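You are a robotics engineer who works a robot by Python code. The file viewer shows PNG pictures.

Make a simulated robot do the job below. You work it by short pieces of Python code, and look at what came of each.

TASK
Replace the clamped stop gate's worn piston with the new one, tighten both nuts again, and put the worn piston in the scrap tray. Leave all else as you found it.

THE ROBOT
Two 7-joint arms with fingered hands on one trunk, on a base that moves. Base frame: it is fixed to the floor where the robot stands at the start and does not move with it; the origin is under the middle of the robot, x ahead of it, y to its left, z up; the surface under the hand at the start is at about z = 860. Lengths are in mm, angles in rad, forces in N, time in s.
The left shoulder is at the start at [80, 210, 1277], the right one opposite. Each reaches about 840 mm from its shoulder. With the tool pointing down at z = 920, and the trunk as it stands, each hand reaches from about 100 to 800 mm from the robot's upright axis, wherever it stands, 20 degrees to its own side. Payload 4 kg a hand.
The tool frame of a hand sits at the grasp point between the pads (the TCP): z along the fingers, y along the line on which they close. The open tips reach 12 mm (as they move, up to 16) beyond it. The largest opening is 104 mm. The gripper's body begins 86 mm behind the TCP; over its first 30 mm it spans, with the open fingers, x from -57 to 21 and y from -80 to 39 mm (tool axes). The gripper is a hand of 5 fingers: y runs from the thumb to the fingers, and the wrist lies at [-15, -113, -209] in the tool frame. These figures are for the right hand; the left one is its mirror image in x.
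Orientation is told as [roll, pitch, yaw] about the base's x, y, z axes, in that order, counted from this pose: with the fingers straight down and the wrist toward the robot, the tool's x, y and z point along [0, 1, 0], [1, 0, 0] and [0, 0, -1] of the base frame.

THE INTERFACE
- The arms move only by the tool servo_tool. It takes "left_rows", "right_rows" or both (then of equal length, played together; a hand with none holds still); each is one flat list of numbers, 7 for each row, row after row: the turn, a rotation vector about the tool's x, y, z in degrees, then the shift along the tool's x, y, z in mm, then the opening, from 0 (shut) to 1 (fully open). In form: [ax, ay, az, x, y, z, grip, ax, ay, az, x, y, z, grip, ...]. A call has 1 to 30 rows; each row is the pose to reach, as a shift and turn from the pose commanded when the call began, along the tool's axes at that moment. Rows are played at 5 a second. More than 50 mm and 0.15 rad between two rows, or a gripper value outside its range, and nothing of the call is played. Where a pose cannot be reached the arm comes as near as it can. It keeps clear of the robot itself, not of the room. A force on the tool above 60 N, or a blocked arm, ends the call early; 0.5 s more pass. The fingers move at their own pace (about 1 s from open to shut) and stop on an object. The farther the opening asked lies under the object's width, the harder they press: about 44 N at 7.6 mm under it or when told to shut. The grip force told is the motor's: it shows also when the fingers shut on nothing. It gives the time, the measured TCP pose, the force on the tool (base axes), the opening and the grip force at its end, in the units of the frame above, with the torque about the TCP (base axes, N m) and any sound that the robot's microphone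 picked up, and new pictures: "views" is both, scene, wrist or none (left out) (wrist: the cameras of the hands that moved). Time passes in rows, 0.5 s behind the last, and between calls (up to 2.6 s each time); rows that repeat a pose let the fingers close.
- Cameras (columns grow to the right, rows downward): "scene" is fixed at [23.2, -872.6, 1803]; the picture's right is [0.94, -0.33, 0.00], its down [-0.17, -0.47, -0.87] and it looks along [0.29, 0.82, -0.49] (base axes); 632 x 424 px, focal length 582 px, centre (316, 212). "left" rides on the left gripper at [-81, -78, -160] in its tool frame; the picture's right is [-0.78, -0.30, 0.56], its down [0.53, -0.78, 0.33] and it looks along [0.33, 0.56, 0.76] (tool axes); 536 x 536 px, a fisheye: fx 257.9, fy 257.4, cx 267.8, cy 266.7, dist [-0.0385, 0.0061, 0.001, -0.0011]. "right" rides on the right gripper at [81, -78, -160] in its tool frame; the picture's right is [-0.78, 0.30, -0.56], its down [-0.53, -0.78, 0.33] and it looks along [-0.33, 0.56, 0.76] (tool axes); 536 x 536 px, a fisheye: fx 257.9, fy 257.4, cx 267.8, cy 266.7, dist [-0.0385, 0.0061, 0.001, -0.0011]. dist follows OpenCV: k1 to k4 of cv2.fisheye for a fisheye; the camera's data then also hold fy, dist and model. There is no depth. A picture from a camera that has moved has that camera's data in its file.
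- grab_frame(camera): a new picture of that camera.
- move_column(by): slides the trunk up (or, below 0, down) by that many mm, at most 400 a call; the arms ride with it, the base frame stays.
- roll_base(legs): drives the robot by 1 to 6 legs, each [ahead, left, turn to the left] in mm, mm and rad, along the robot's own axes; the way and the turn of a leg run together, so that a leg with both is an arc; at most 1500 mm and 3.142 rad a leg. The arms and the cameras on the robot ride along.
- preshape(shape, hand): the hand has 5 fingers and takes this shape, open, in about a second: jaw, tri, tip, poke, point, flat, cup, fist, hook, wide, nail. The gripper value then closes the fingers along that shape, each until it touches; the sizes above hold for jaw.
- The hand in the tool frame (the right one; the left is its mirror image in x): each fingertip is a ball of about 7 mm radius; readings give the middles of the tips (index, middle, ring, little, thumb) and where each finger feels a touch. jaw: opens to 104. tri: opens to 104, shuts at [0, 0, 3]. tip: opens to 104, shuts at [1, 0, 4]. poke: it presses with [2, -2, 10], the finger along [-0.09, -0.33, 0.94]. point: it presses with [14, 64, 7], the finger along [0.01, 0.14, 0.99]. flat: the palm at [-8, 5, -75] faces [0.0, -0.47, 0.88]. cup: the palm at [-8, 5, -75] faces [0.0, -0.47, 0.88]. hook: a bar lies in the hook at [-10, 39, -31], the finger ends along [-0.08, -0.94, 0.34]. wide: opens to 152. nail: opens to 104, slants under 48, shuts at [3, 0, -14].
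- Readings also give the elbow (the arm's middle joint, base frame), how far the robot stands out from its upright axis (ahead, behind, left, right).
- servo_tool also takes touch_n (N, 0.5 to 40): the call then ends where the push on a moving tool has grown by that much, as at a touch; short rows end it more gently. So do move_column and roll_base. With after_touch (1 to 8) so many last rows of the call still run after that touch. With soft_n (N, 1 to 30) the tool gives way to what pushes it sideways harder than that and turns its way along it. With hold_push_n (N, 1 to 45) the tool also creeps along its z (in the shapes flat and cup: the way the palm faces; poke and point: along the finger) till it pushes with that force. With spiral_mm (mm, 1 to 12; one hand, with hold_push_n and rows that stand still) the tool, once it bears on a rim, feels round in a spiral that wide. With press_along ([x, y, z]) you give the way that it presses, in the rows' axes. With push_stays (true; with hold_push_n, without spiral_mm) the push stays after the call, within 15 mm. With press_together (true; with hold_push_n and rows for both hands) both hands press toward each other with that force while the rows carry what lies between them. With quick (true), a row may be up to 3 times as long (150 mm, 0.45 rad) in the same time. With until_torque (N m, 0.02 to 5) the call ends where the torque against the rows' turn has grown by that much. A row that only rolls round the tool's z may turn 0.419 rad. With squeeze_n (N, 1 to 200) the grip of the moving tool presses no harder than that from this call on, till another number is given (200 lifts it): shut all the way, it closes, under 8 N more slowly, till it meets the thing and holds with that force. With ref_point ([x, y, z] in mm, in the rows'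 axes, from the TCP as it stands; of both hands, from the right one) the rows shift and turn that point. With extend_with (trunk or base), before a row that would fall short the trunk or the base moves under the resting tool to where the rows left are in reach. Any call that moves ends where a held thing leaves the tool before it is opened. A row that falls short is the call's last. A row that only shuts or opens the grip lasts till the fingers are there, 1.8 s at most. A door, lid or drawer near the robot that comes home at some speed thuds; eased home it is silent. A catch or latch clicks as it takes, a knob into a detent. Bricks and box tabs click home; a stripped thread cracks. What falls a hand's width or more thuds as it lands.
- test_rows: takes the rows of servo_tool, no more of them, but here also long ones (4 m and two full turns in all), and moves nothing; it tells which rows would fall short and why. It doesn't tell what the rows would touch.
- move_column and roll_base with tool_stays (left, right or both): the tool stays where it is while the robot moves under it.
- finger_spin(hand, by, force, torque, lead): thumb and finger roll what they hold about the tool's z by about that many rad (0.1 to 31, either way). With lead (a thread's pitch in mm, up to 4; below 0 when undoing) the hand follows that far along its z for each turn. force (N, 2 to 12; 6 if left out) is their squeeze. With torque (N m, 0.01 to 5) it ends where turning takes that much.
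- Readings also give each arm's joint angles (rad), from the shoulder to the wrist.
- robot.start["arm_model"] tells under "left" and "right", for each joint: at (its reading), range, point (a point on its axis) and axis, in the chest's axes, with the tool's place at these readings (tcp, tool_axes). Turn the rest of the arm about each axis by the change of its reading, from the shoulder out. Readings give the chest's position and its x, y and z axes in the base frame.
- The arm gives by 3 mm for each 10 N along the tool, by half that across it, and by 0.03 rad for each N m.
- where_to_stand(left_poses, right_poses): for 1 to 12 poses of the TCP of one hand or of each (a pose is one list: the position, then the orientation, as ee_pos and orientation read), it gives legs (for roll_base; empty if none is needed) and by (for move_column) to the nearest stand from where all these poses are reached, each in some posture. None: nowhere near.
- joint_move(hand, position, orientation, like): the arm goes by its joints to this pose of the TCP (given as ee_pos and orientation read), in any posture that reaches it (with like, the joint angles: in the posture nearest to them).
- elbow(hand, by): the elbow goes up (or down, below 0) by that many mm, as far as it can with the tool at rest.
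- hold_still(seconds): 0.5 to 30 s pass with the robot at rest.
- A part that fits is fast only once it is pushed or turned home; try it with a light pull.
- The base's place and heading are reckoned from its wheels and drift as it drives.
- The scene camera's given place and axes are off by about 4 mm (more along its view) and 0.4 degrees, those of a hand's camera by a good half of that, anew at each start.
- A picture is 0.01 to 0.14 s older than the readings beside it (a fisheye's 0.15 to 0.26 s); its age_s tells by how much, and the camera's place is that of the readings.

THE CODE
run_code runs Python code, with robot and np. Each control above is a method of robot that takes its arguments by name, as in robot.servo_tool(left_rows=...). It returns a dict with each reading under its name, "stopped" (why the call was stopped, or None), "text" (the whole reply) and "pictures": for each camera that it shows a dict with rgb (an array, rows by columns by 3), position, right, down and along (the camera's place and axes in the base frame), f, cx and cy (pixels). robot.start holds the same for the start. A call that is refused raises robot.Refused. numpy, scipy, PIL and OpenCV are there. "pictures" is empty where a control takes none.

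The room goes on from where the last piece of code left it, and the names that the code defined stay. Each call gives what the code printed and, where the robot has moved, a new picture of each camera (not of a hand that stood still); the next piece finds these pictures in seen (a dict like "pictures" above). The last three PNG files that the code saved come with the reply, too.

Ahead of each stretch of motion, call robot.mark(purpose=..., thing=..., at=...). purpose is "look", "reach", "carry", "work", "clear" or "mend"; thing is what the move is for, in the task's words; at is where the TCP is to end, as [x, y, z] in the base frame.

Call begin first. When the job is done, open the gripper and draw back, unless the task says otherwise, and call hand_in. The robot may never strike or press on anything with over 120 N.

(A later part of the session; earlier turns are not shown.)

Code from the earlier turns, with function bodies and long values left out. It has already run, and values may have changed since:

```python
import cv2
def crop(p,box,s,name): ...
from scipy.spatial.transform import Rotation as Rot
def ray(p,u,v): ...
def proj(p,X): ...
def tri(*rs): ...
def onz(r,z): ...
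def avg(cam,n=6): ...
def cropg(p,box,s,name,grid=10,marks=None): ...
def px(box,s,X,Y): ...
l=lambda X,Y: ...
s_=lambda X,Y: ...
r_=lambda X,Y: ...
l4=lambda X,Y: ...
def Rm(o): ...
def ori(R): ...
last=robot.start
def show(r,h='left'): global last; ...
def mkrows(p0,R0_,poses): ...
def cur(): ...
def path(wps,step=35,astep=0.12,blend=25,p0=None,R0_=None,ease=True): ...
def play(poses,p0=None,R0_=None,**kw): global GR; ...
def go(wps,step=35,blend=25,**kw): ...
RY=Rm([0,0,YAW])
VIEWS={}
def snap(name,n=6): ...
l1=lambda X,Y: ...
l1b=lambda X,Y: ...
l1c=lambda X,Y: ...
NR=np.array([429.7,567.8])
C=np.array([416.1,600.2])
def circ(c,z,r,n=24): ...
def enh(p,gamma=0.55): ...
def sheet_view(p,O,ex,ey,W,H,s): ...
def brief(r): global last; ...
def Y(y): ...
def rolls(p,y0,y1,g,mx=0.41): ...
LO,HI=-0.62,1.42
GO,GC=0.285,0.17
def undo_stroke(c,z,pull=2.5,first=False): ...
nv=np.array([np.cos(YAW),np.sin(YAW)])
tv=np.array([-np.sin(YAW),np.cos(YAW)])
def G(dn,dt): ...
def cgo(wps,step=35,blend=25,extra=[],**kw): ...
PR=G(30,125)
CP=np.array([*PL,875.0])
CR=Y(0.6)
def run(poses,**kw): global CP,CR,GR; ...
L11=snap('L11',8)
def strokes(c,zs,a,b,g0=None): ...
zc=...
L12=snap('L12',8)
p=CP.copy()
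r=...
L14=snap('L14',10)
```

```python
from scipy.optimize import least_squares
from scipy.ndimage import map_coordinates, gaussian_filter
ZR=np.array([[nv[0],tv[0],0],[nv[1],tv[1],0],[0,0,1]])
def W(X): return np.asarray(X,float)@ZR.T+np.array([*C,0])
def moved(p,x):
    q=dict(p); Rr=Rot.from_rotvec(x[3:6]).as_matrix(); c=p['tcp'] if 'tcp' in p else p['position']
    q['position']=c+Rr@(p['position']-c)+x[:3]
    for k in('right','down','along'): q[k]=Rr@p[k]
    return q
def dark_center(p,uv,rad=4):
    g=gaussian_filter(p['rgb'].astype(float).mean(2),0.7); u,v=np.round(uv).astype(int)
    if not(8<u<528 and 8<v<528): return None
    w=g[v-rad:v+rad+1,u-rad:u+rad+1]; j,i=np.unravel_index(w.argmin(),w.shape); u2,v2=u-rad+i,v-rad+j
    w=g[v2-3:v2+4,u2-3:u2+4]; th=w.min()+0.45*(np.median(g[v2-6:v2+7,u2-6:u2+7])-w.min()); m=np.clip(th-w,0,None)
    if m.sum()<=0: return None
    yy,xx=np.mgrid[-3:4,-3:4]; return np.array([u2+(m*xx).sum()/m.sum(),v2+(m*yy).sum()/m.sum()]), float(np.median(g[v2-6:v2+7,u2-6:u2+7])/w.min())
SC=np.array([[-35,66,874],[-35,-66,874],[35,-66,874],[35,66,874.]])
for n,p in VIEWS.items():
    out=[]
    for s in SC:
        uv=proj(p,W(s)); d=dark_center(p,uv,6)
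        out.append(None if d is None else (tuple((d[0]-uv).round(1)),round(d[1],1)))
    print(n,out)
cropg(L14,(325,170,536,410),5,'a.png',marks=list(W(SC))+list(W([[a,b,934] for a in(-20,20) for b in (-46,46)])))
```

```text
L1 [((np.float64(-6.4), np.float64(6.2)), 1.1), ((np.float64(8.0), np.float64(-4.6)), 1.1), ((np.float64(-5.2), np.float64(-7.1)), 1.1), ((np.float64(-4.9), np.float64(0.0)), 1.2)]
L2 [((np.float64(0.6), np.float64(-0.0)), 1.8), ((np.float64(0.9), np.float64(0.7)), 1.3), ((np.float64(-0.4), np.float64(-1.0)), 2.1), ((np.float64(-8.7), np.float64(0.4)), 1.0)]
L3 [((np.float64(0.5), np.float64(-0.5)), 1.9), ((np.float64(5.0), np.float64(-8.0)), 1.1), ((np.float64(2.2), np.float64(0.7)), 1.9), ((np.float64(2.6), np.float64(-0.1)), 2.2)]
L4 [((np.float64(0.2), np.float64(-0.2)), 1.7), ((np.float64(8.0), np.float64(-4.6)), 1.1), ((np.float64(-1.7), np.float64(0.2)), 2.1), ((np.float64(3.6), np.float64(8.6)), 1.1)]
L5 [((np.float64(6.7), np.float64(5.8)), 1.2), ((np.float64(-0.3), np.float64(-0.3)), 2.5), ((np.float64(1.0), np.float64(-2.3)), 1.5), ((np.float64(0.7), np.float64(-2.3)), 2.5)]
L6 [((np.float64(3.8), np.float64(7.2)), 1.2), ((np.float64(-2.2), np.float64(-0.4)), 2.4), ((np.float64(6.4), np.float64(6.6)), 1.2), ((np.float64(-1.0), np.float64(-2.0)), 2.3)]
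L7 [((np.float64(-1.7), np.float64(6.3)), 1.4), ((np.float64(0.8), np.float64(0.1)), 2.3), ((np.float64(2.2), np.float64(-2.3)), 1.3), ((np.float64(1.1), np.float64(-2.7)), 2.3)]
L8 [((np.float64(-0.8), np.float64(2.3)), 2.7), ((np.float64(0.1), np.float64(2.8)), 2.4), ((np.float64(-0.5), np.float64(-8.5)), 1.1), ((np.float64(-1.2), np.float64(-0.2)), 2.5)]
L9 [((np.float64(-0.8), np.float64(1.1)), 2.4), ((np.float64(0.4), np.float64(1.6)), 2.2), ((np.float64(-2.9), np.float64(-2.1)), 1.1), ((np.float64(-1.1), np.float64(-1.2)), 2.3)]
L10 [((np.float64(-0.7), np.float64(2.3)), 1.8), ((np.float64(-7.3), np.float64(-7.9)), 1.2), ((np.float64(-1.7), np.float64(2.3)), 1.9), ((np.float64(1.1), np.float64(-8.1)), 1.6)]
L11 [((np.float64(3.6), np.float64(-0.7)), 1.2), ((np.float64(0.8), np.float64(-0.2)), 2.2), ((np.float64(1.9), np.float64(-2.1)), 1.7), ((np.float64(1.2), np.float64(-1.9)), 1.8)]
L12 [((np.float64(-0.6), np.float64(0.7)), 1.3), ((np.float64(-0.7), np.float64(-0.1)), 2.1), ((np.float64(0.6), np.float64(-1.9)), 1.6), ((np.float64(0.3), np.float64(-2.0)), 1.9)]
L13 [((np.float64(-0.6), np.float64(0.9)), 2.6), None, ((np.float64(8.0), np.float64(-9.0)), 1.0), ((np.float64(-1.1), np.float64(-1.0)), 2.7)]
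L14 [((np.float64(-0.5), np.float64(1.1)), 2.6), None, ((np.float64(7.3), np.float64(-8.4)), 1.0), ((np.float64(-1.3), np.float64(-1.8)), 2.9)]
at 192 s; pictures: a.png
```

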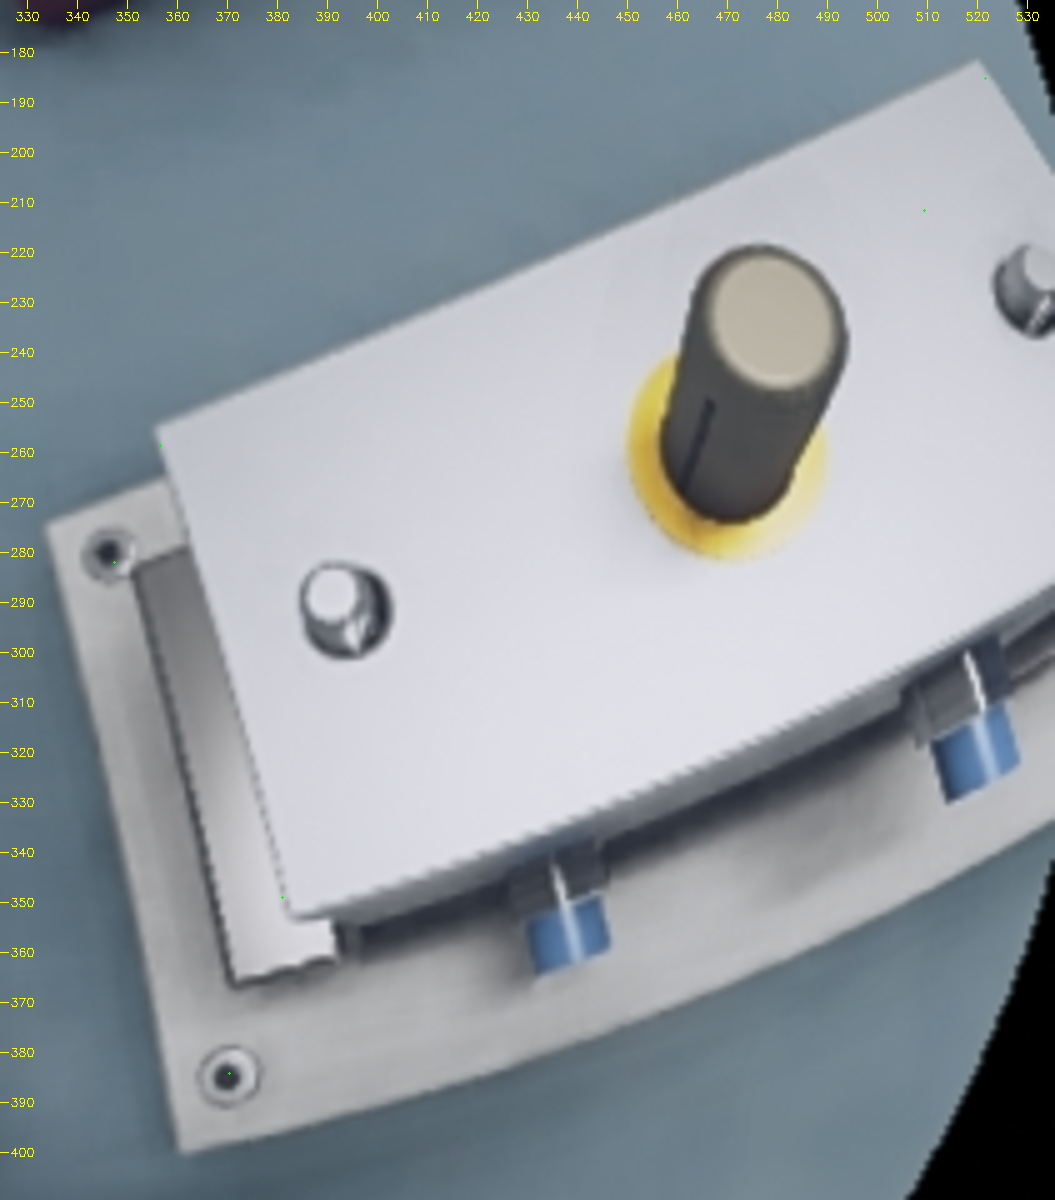

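```python
names=['gx','gy','gyaw','bn','bt','zb','sn','st','cn','ct','zc','th','rb']
M=dict(gx=0,gy=0,gyaw=0,bn=44,bt=74.5,zb=873,sn=36.3,st=66,cn=21.5,ct=46,zc=934,th=9,rb=8.5)
def GW(m,X):
    X=np.asarray(X,float);c,s=np.cos(m['gyaw']),np.sin(m['gyaw'])
    return W(np.stack([m['gx']+c*X[...,0]-s*X[...,1],m['gy']+s*X[...,0]+c*X[...,1],X[...,2]],-1))
def rect(a,b,z,n=14):
    s=np.linspace(-.9,.9,n);o=np.ones(n)
    P=np.concatenate([np.c_[a*o,b*s,z*o],np.c_[-a*o,b*s,z*o],np.c_[a*s,b*o,z*o],np.c_[a*s,-b*o,z*o]])
    T=np.concatenate([np.c_[0*o,o,0*o]]*2+[np.c_[o,0*o,0*o]]*2); return P,T
def ring(r,z,n=24,c=(0,0)):
    a=np.linspace(0,2*np.pi,n,endpoint=False); return np.c_[c[0]+r*np.cos(a),c[1]+r*np.sin(a),z+0*a],np.c_[-np.sin(a),np.cos(a),0*a]
def edges(m):
    E=[rect(m['bn'],m['bt'],m['zb']),rect(m['cn'],m['ct'],m['zc']),rect(m['cn'],m['ct'],m['zc']-m['th']),ring(m['rb'],m['zc'])]
    return np.concatenate([e[0] for e in E]),np.concatenate([e[1] for e in E])
def screws(m): return np.array([[a*m['sn'],b*m['st'],m['zb']] for a in(-1,1) for b in(-1,1)])
HM=np.zeros((536,536),np.uint8)
cv2.fillPoly(HM,[np.array([(0,300),(80,300),(150,230),(195,215),(250,238),(278,280),(282,300),(298,330),(302,355),(292,377),(250,385),(190,365),(165,450),(120,536),(0,536)])],1)
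def occl(cam,P,boxes):
    o=(cam-np.array([*C,0]))@ZR; hit=np.zeros(len(P),bool)
    for lo,hi in boxes:
        d=o-P; t0=(np.array(lo)-P)/d; t1=(np.array(hi)-P)/d
        a=np.minimum(t0,t1).max(1); b=np.maximum(t0,t1).min(1); hit|=(b>np.maximum(a,0)+1e-3)
    return hit
def find_edges(p,X,T,rng=3.0,minc=5):
    g=p.get('g'); 
    if g is None: g=gaussian_filter(p['rgb'].astype(float),(0.5,0.5,0))
    uv=proj(p,X); t=proj(p,X+T*.5)-uv; t/=np.linalg.norm(t,axis=1)[:,None]; n=np.c_[-t[:,1],t[:,0]]
    s=np.arange(-rng-.5,rng+.51,.25)
    prof=0
    for k in(-1,0,1):
        q=uv[:,None]+s[None,:,None]*n[:,None]+k*t[:,None]
        prof=prof+np.stack([map_coordinates(g[...,c],[q[...,1],q[...,0]],order=1) for c in range(3)],-1)/3
    gr=np.linalg.norm(prof[:,4:]-prof[:,:-4],axis=2); sm=s[2:-2]
    i=gr.argmax(1); ok=(i>0)&(i<len(sm)-1)&(gr.max(1)>minc)
    w=np.clip(gr-0.7*gr.max(1)[:,None],0,None)*(np.abs(sm[None]-sm[i][:,None])<1.3); off=(w*sm).sum(1)/(w.sum(1)+1e-9)
    ok&=np.hypot(*(uv-268).T)<262
    return uv+off[:,None]*n,n,ok
def handfree(uv):
    u=np.clip(uv.round().astype(int),0,535); return HM[u[:,1],u[:,0]]==0
def mount(p,mx):
    q=dict(p);R=p['R'];Rr=Rot.from_rotvec(R@mx[3:6]).as_matrix();q['position']=p['position']+R@mx[:3]
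    for k in('right','down','along'): q[k]=Rr@p[k]
    return q
def measure(q,m,nuts=(),cover=True,rng=3):
    P,T=edges(m); X=GW(m,P); TT=GW(m,P+T)-X
    e,n,ok=find_edges(q,X,TT,rng)
    top=m['zc'] if cover else m['zc']-m['th']
    boxes=[((-m['cn']+.3,-m['ct']+.3,870),(m['cn']-.3,m['ct']-.3,top-.3)),((-26,-59,870),(26,59,896)),((-38,-26,885),(-22,26,912)),((-6,-6,925),(6,6,958))]
    boxes+=[((-13,c-13,934.5),(13,c+13,960)) for c in nuts]
    ok&=~occl(q['position'],P,boxes)&handfree(e)
    if not cover: ok[56:112]=False; ok[168:]=False
    S=screws(m); su=proj(q,GW(m,S)); sok=~occl(q['position'],S,boxes)&handfree(su); so=su.copy()
    for i in range(4):
        d=dark_center(q,su[i],3) if sok[i] else None
        if d is None or d[1]<1.3: sok[i]=False
        else: so[i]=d[0]
    return e,n,ok,so,sok
def resid(q,m,ob):
    e,n,ok,so,sok=ob
    return np.r_[((proj(q,GW(m,edges(m)[0]))-e)*n).sum(1)[ok]/0.5,((proj(q,GW(m,screws(m)))-so)[sok]).ravel()/0.4]
use={'L1':(35,-35),'L2':(35,-35),'L3':(35,-35),'L4':(35,-35),'L5':(35,-35),'L7':(35,-35),'L8':(-35,),'L9':(-35,),'L10':(-35,),'L11':(-35,),'L13':(),'L14':()}
x=np.r_[[M[k] for k in names],np.zeros(6+6*len(use))]; nm=len(names)
def unpack(x): return dict(zip(names,x[:nm])),x[nm:nm+6],x[nm+6:].reshape(-1,6)
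for it,rng in enumerate((4,3,2,1.5)):
    m,mx,dv=unpack(x)
    obs=[measure(moved(mount(VIEWS[k],mx),d),m,use[k],rng=rng) for k,d in zip(use,dv)]
    def f(x):
        m,mx,dv=unpack(x)
        rr=np.concatenate([resid(moved(mount(VIEWS[k],mx),d),m,o) for k,d,o in zip(use,dv,obs)])
        rr=np.sign(rr)*np.sqrt(np.log1p(rr**2))
        return np.r_[rr,mx/[2,2,2,.004,.004,.004],(dv/[.8,.8,.8,.003,.003,.003]).ravel()]
    x=least_squares(f,x,x_scale='jac',max_nfev=15).x
M,MX,dv=unpack(x)
print({k:round(float(v),3) for k,v in M.items()});print(MX.round(4))
for k,d,o in zip(use,dv,obs):
    rr=resid(moved(mount(VIEWS[k],MX),d),M,o); print(k,d[:3].round(1),d[3:].round(4),len(rr),np.median(abs(rr)).round(2)*.5)
    VIEWS[k]['fit']=moved(mount(VIEWS[k],MX),d)
cropg(VIEWS['L8']['fit'],(305,75,536,315),5,'a.png',marks=GW(M,edges(M)[0]))
```

```text
{'gx': 1.521, 'gy': 0.756, 'gyaw': 0.0, 'bn': 44.806, 'bt': 74.845, 'zb': 870.051, 'sn': 36.122, 'st': 67.07, 'cn': 21.612, 'ct': 45.879, 'zc': 933.457, 'th': 10.479, 'rb': 8.846}
[ 4.6270e-01  2.8025e+00 -5.5700e-02  8.3000e-03 -2.0000e-03 -4.0000e-04]
L1 [ 0.7  0.7 -0.3] [0.0024 0.0001 0.0011] 84 0.115
L2 [-0.5  0.6  0.6] [-0.0011 -0.0006  0.0008] 87 0.09
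L3 [ 0.7  0.1 -1.2] [-0.0009  0.0003  0.0007] 73 0.11
L4 [-0.4 -0.6  2.2] [-0.0046 -0.001  -0.0005] 87 0.14
L5 [ 0.5 -0.3  0.1] [-0.0009 -0.0006  0.0008] 98 0.13
L7 [-0.5  0.6 -1.1] [-0.0005  0.0011  0.0002] 104 0.16
L8 [ 0.3 -0.1 -0.1] [-0.0001  0.0031 -0.0004] 109 0.125
L9 [ 0.   0.1 -0.9] [0.0006 0.0014 0.0008] 115 0.145
L10 [ 0.1 -1.1  0.7] [-0.003  -0.0007  0.0011] 92 0.185
L11 [-0.5  0.  -0.1] [-0.0002 -0.001  -0.0016] 60 0.1
L13 [-0.1 -0.2  0.8] [-0.0016  0.0016 -0.0009] 97 0.17
L14 [-0.2  0.2 -0.7] [ 0.0008  0.0015 -0.0015] 92 0.17
at 192 s; pictures: a.png
```

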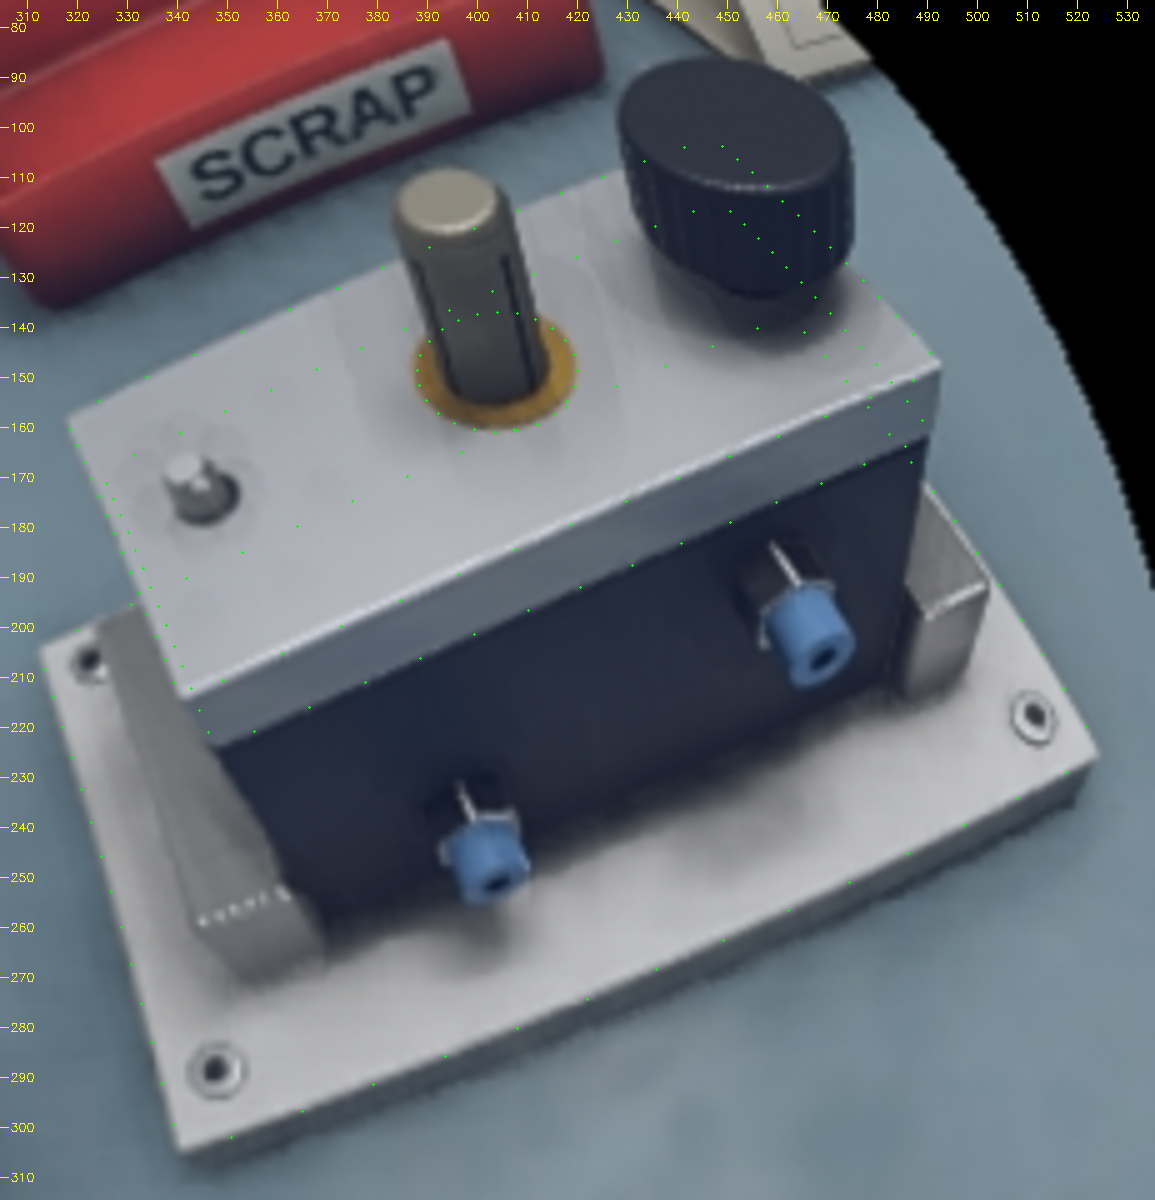

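```python
C2=GW(M,[0,0,0])[:2]; print(C2)
def locate(p,nuts=(),cover=True,m=None):
    m=m or M; q0=mount(p,MX); d=np.zeros(6)
    for rng in (4,2.5,1.5):
        ob=measure(moved(q0,d),m,nuts,cover,rng)
        def f(d):
            rr=resid(moved(q0,d),m,ob); return np.r_[np.sign(rr)*np.sqrt(np.log1p(rr**2)),d/[1,1,1,.003,.003,.003]]
        d=least_squares(f,d,x_scale=[1,1,1,.003,.003,.003]).x
    q=moved(q0,d); q['tcp']=p['tcp']+d[:3]; q['R']=Rot.from_rotvec(d[3:]).as_matrix()@p['R']; p['fit']=q
    rr=resid(q,m,ob)
    print('true tcp',q['tcp'].round(1),'ori',ori(q['R']).round(4),'gate frame',((q['tcp']-[*C2,0])@ZR).round(1),'minus cmd',(q['tcp']-CP).round(1),'n',len(rr),'med',round(np.median(abs(rr))*.5,2))
    return q
ZPR=CP[2]
robot.mark(purpose='clear',thing='right nut',at=[*PR,915])
p=CP.copy()
run([(p,CR,0.31),(p+[0,0,12],CR,0.33),(p+[0,0,35],Y(0.58),0.34)])
L15=snap('L15',6);locate(L15)
robot.mark(purpose='reach',thing='cover plate',at=[*C2,934])
cgo([((*G(20,90),980),Y(0.5),0.5),((*C2,988),RY,0.8)],blend=40)
r=show(robot.preshape(shape='tri',hand='left'));GR=1.0;print(r['left_fingertips'])
L16=snap('L16',8);locate(L16);
```

```text
[417.21897679 601.47722421]
t 193.6 None [395.1, 728.5, 911.0] [0.007, 0.003, 0.586] F [0.0, -0.8, -0.8] T [0.01, 0.04, 0.0] gap 37.2 gf 0.0 err [-1.2  1.3 -0.5] []
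true tcp [395.1 728.1 907.5] ori [0.0121 0.0032 0.5865] gate frame [ 27.7 125.5 907.5] minus cmd [-1.2  0.9 -4. ] n 122 med 0.22
t 195.3 None [418.6, 602.8, 985.7] [0.002, -0.004, 0.392] F [-0.2, -0.1, -0.2] T [0.02, 0.03, 0.02] gap 82.2 gf 0.1 err [ 1.4  1.3 -2.3] []
t 196.2 stop None | pos [417.6, 603.2, 986.8] ori [0.003, -0.001, 0.395] F [-0.1, 0.4, 0.0] T [0.02, 0.03, 0.0] gap 101.5 gf 0.1
[[-8.6, 59.0, 2.9], [8.8, 55.0, 4.3], [24.6, -6.8, -56.9], [37.1, -9.6, -61.5], [0.2, -59.0, 2.5]]
true tcp [417.3 602.8 985.9] ori [-0.0012 -0.002   0.3954] gate frame [6.000e-01 1.100e+00 9.859e+02] minus cmd [ 0.1  1.3 -2.1] n 84 med 0.14
at 196 s; pictures: scene, left
```

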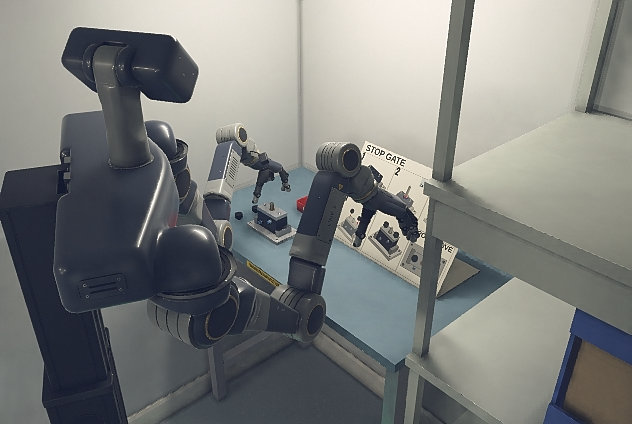

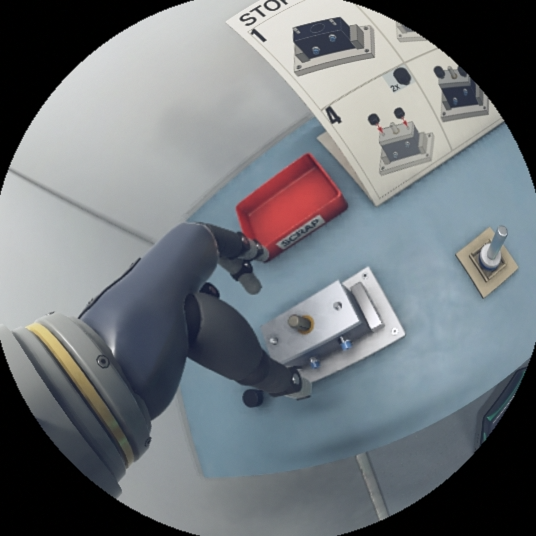

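```python
CP=L16['fit']['tcp'].copy()
robot.mark(purpose='reach',thing='cover plate',at=[*C2,934])
cgo([((*C2,955),RY,0.62),((*C2,934.2),RY,0.54)],step=22)
print(last['left_fingertips'])
L17=snap('L17',8);q=locate(L17)
ft=np.array(last['left_fingertips'])
print(((q['tcp']+ft@q['R'].T-[*C2,0])@ZR).round(1))
cropg(enh(q),(200,230,390,400),6,'a.png',marks=list(GW(M,edges(M)[0][56:112]))+list(q['tcp']+ft@q['R'].T))
```

```text
t 197.5 None [418.1, 600.9, 934.2] [0.003, -0.001, 0.395] F [-0.4, -0.3, -0.3] T [-0.01, -0.04, 0.02] gap 60.7 gf 0.0 err [ 0.9 -0.6  0. ] []
[[-9.2, 36.3, 3.4], [8.9, 35.1, 4.0], [25.0, -6.8, -55.1], [35.3, -9.1, -61.3], [0.3, -39.2, 2.7]]
true tcp [417.6 601.1 934.8] ori [-2.000e-04 -2.800e-03  3.934e-01] gate frame [ 3.000e-01 -5.000e-01  9.348e+02] minus cmd [ 0.4 -0.3  0.6] n 69 med 0.1
[[ 3.660e+01 -9.600e+00  9.315e+02]
 [ 3.530e+01  8.500e+00  9.309e+02]
 [-6.800e+00  2.450e+01  9.898e+02]
 [-9.100e+00  3.480e+01  9.960e+02]
 [-3.890e+01 -3.000e-01  9.319e+02]]
at 197 s; pictures: scene, left, a.png
```

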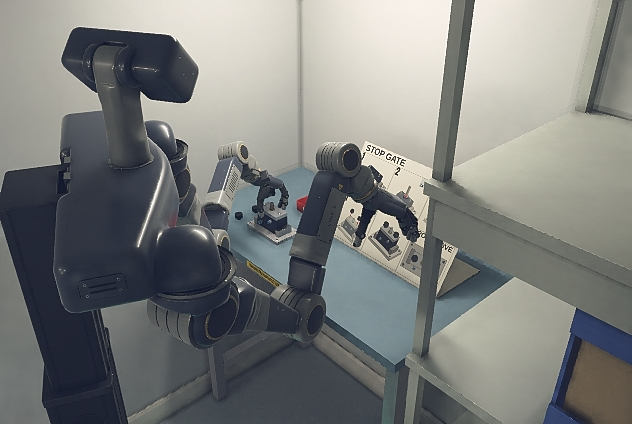

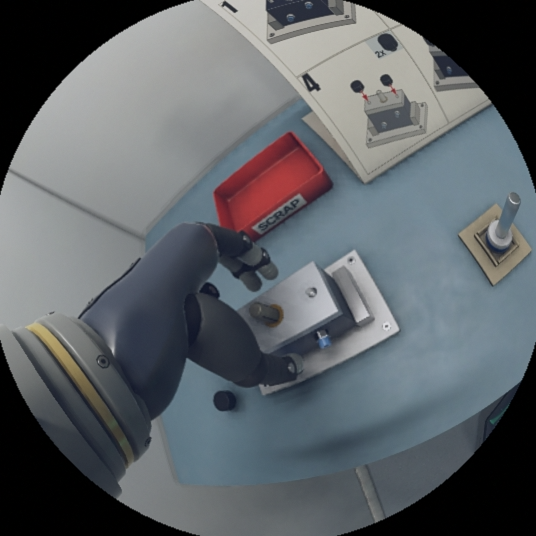

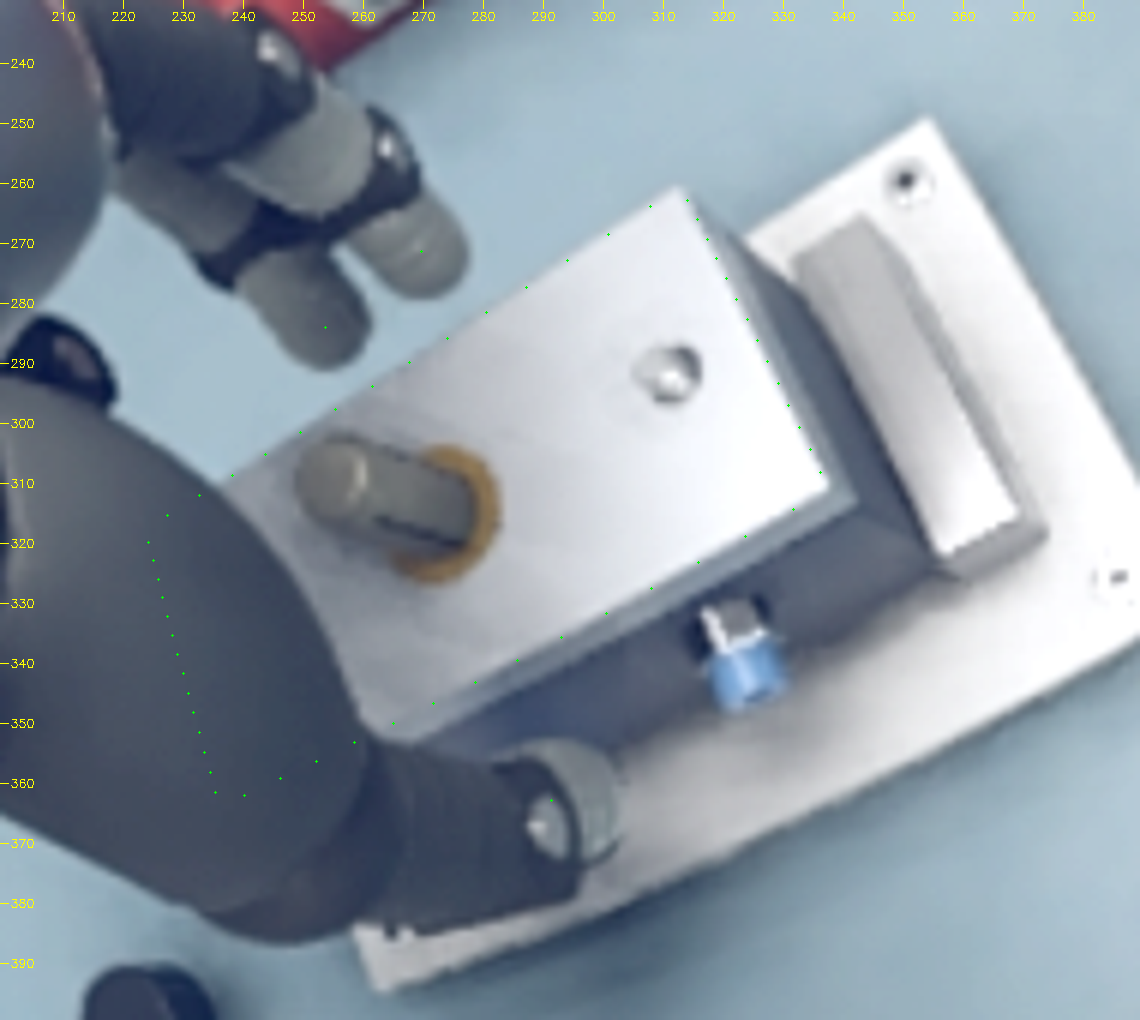

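```python
p=CP+np.r_[0.5*nv,-1.3]
r=run([(p,RY,0.47),(p,RY,0.33),(p,RY,0.33),(p,RY,0.33)],squeeze_n=14)
print(r['left_fingertips'])
L18=snap('L18',8);q=locate(L18)
cropg(enh(q),(200,230,390,400),6,'a.png',marks=list(GW(M,edges(M)[0][56:112])))
```

```text
t 199.4 None [418.4, 601.3, 932.8] [0.003, -0.001, 0.395] F [-1.18, -0.4, 0.59] T [-0.04, -0.06, -0.04] gap 38.9 gf 13.6 err [ 0.7 -0.4 -0.1] ['left_touch: [[-9.3, 21.8, 3.8], [8.1, 22.6, 3.2], -, -, [0.0, -22.0, 3.3]]']
[[-9.3, 26.3, 4.5], [8.4, 25.8, 3.9], [25.1, -7.2, -62.9], [35.7, -7.8, -67.4], [-0.5, -26.7, 3.1]]
true tcp [418.4 601.2 932.4] ori [ 0.0006 -0.0062  0.3953] gate frame [ 1.000e+00 -7.000e-01  9.324e+02] minus cmd [ 0.8 -0.4 -0.5] n 72 med 0.19
at 199 s; pictures: scene, left, a.png
```

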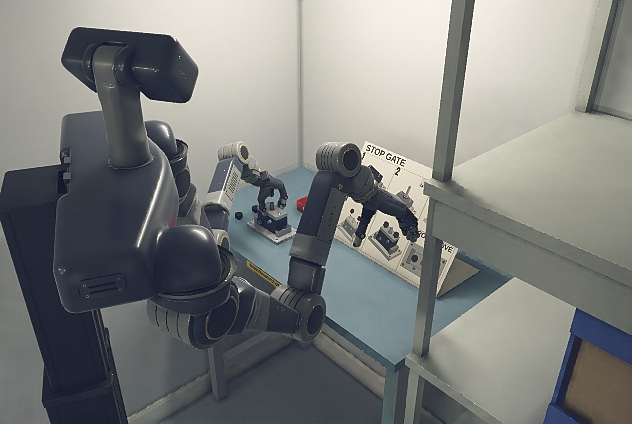

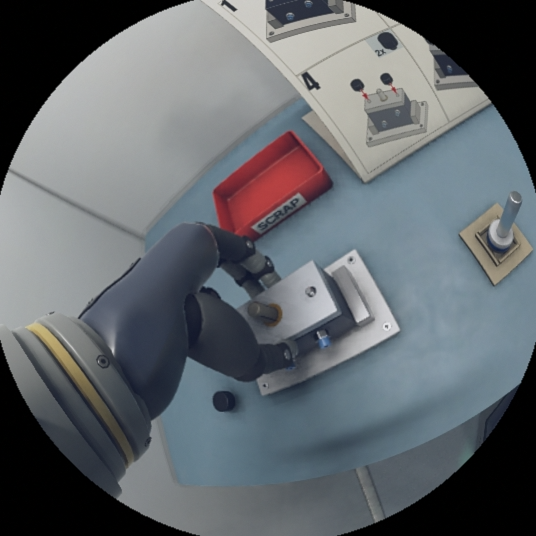

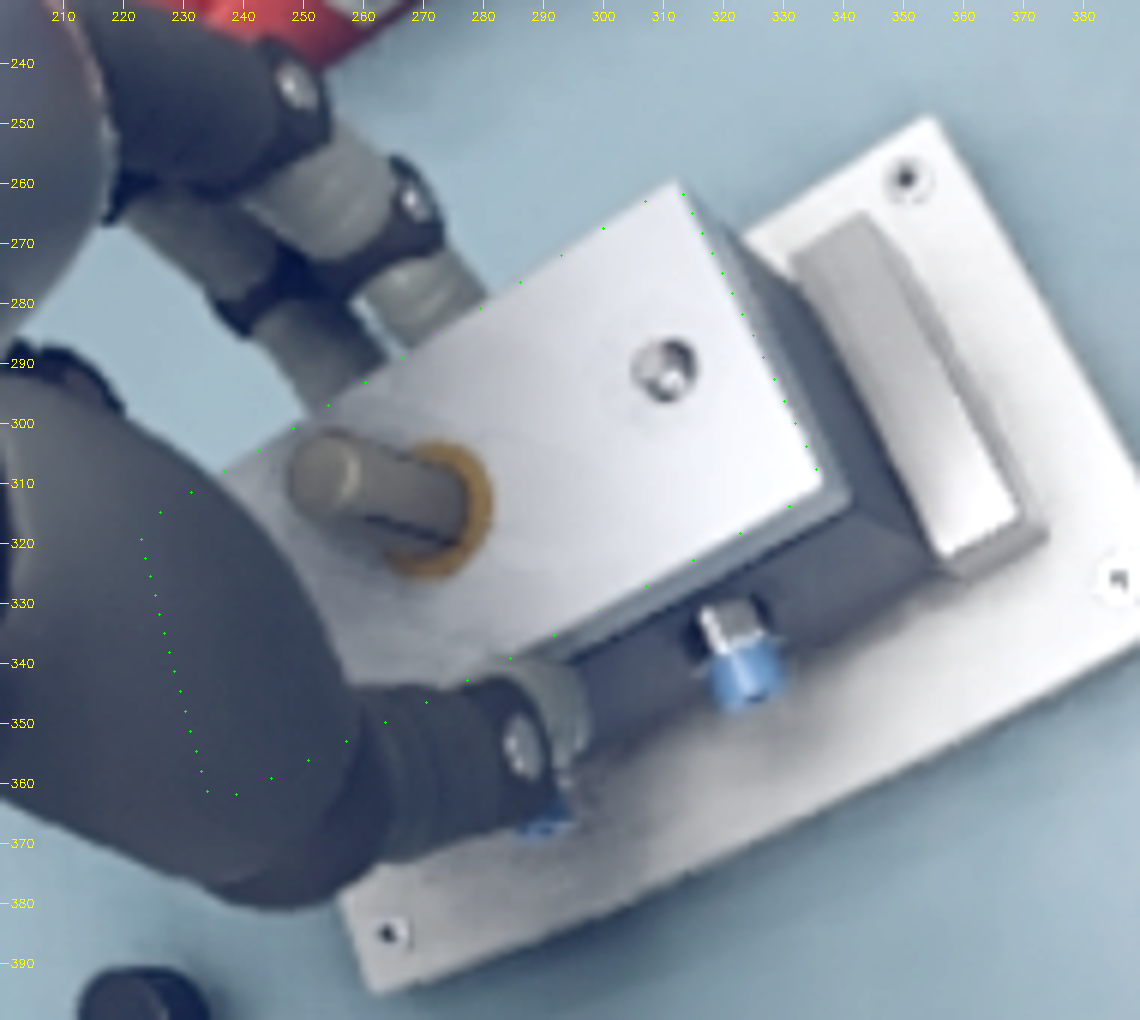

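```python
GCV=0.33
PC=G(0,200);print(PC)
robot.mark(purpose='carry',thing='cover plate',at=[*PC,870])
CPcover=CP.copy()
p=CP+np.r_[-0.3*nv,0]
r=run([(p+[0,0,dz],RY,GCV) for dz in (3,8,13,18,23,28,33,38,43,48)],touch_n=8)
L19=snap('L19',8)
cropg(enh(L19),(200,230,390,400),6,'a.png')
```

```text
[340.06231698 785.18181197]
t 201.9 None [419.0, 601.0, 981.3] [0.003, -0.001, 0.395] F [0.7, 0.5, -0.6] T [-0.04, -0.03, -0.02] gap 38.8 gf 13.8 err [ 1.6 -0.6  0.4] ['left_touch: [[-9.0, 21.7, 3.8], [8.3, 22.5, 4.5], -, -, [0.1, -22.1, 3.2]]']
at 202 s; pictures: scene, left, a.png
```

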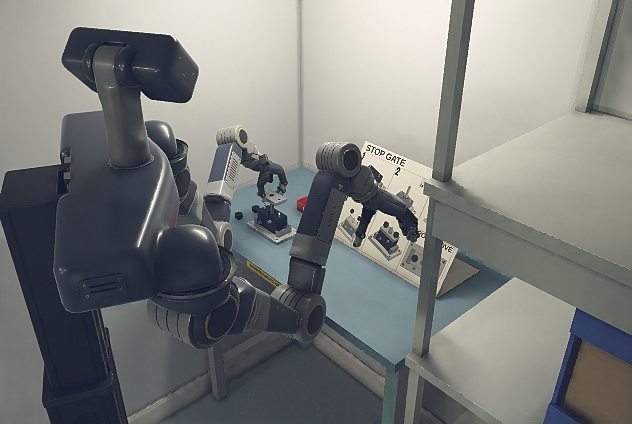

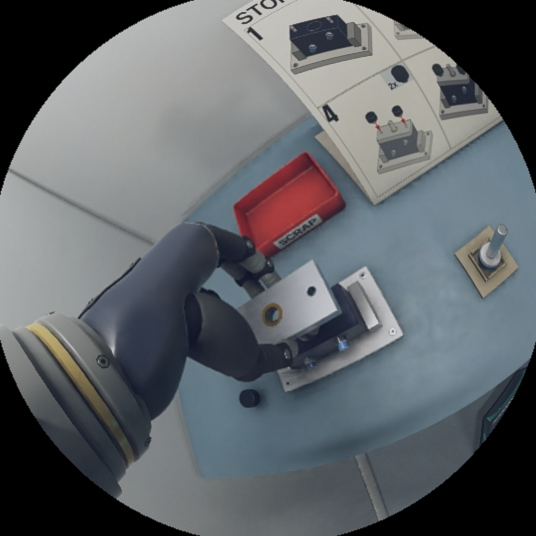

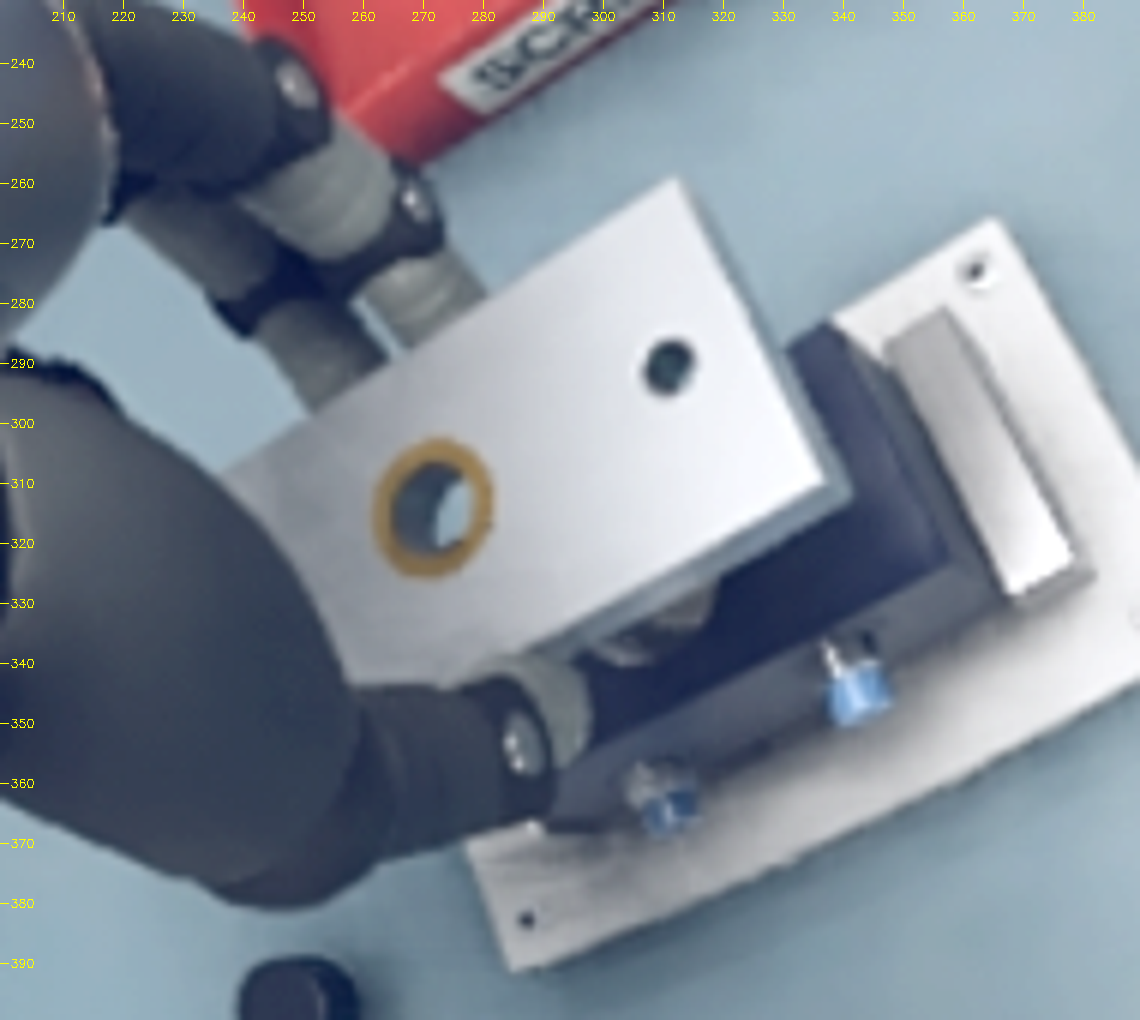

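```python
for q_ in [(175,300),(178,200),(180,480)]: 
    X=onz(ray(L14['fit'],*q_),860); print(((X-[*C,0])@ZR).round())
cgo([((*G(0,150),975),RY,GCV),((*PC,930),RY,GCV),((*PC,881),RY,GCV)],blend=35)
r=run([((*PC,z),RY,GCV) for z in (877,874,872,870,868,866)],touch_n=2.0)
L20=snap('L20',8)
cropg(enh(L20),(200,230,390,400),6,'a.png')
```

```text
[ 90. 269. 860.]
[259. 278. 860.]
[-133.  289.  860.]
t 204.3 None [340.1, 785.5, 881.8] [0.003, -0.001, 0.395] F [-0.4, -1.4, -0.2] T [0.0, 0.04, 0.0] gap 37.7 gf 13.7 err [0.  0.3 0.8] ['left_touch: [[-9.3, 20.7, 3.7], [8.9, 22.2, 3.8], -, -, [0.7, -22.4, 3.0]]']
t 205.9 stopped in row 5 (left hand): the force on the tool changed by as much as was asked; the commanded pose now lies on the row's line, as far along as the tool got [339.2, 785.5, 872.8] [0.003, 0.001, 0.395] F [-0.3, 0.0, -0.4] T [0.03, -0.01, 0.01] gap 37.9 gf 14.0 err [-0.9  0.3  0. ] ['left_touch: [[-10.2, 22.5, 3.6], [8.7, 22.0, 4.5], -, -, [-1.9, -22.1, 3.2]]', "stopped in row 5 (left hand): the force on the tool changed by as much as was asked; the commanded pose now lies on the row's line, as far along as the tool got"]
at 206 s; pictures: scene, left, a.png
```

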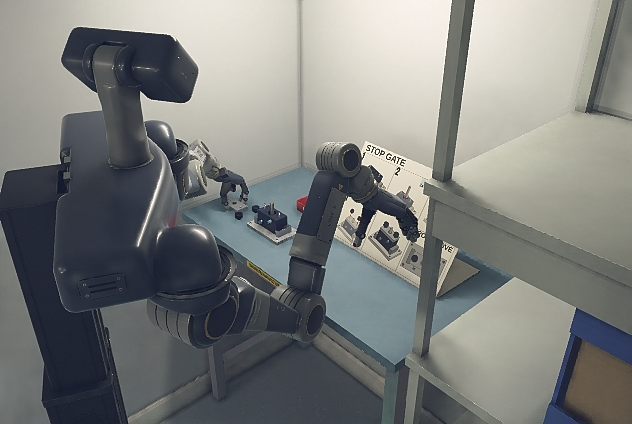

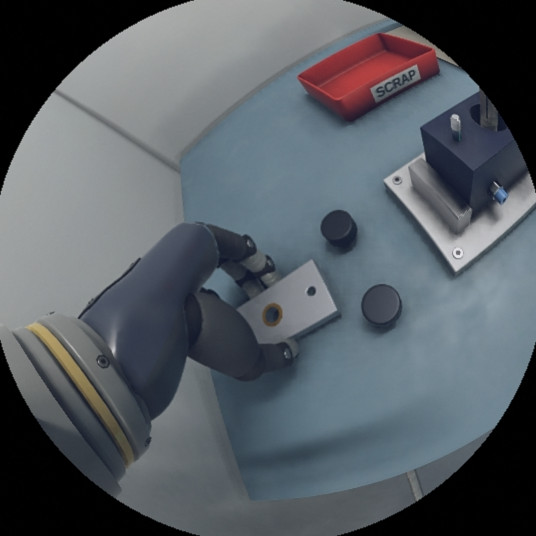

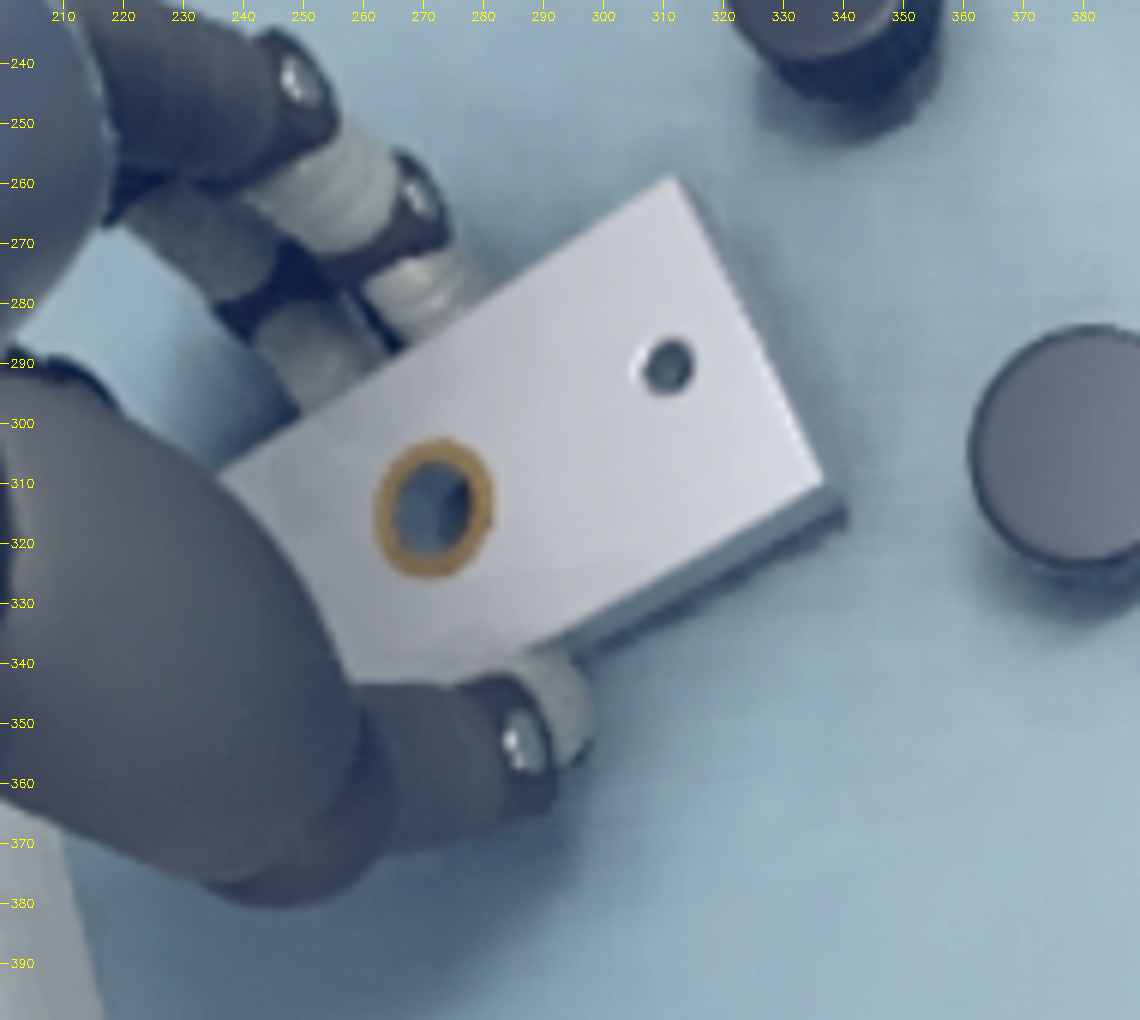

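```python
ZPC=CP[2]
robot.mark(purpose='clear',thing='cover plate',at=[*PC,905])
p=CP.copy()
run([(p+[0,0,.5],CR,0.5),(p+[0,0,10],CR,0.53),(p+[0,0,33],CR,0.53)])
L21=snap('L21',6)
robot.mark(purpose='reach',thing='worn piston',at=[*C2,945])
cgo([((*G(0,140),980),RY,0.45),((*(C2+10*tv),990),RY,0.33),((*C2,975),RY,0.3)],blend=35)
L22=snap('L22',10);q=locate(L22,cover=False)
cropg(enh(q),(230,250,410,400),6,'a.png',marks=list(GW(M,ring(13,923)[0]))+list(GW(M,ring(5.5,957)[0])))
cropg(enh(L21),(230,220,420,380),5,'b.png')
```

```text
t 207.8 None [339.6, 784.5, 904.0] [0.003, -0.001, 0.395] F [1.3, 0.3, -1.3] T [0.0, -0.03, 0.01] gap 54.6 gf 0.1 err [-0.5 -0.7 -1.8] []
t 209.9 None [417.6, 601.2, 974.9] [0.005, -0.001, 0.395] F [-0.4, -0.3, -0.1] T [0.03, -0.03, 0.02] gap 33.3 gf 7.2 err [ 0.4 -0.3 -0.1] []
true tcp [417.3 600.8 974.8] ori [0.0079 0.0024 0.3953] gate frame [-2.000e-01 -7.000e-01  9.748e+02] minus cmd [ 0.  -0.7 -0.2] n 72 med 0.18
at 210 s; pictures: scene, left, a.png, b.png
```

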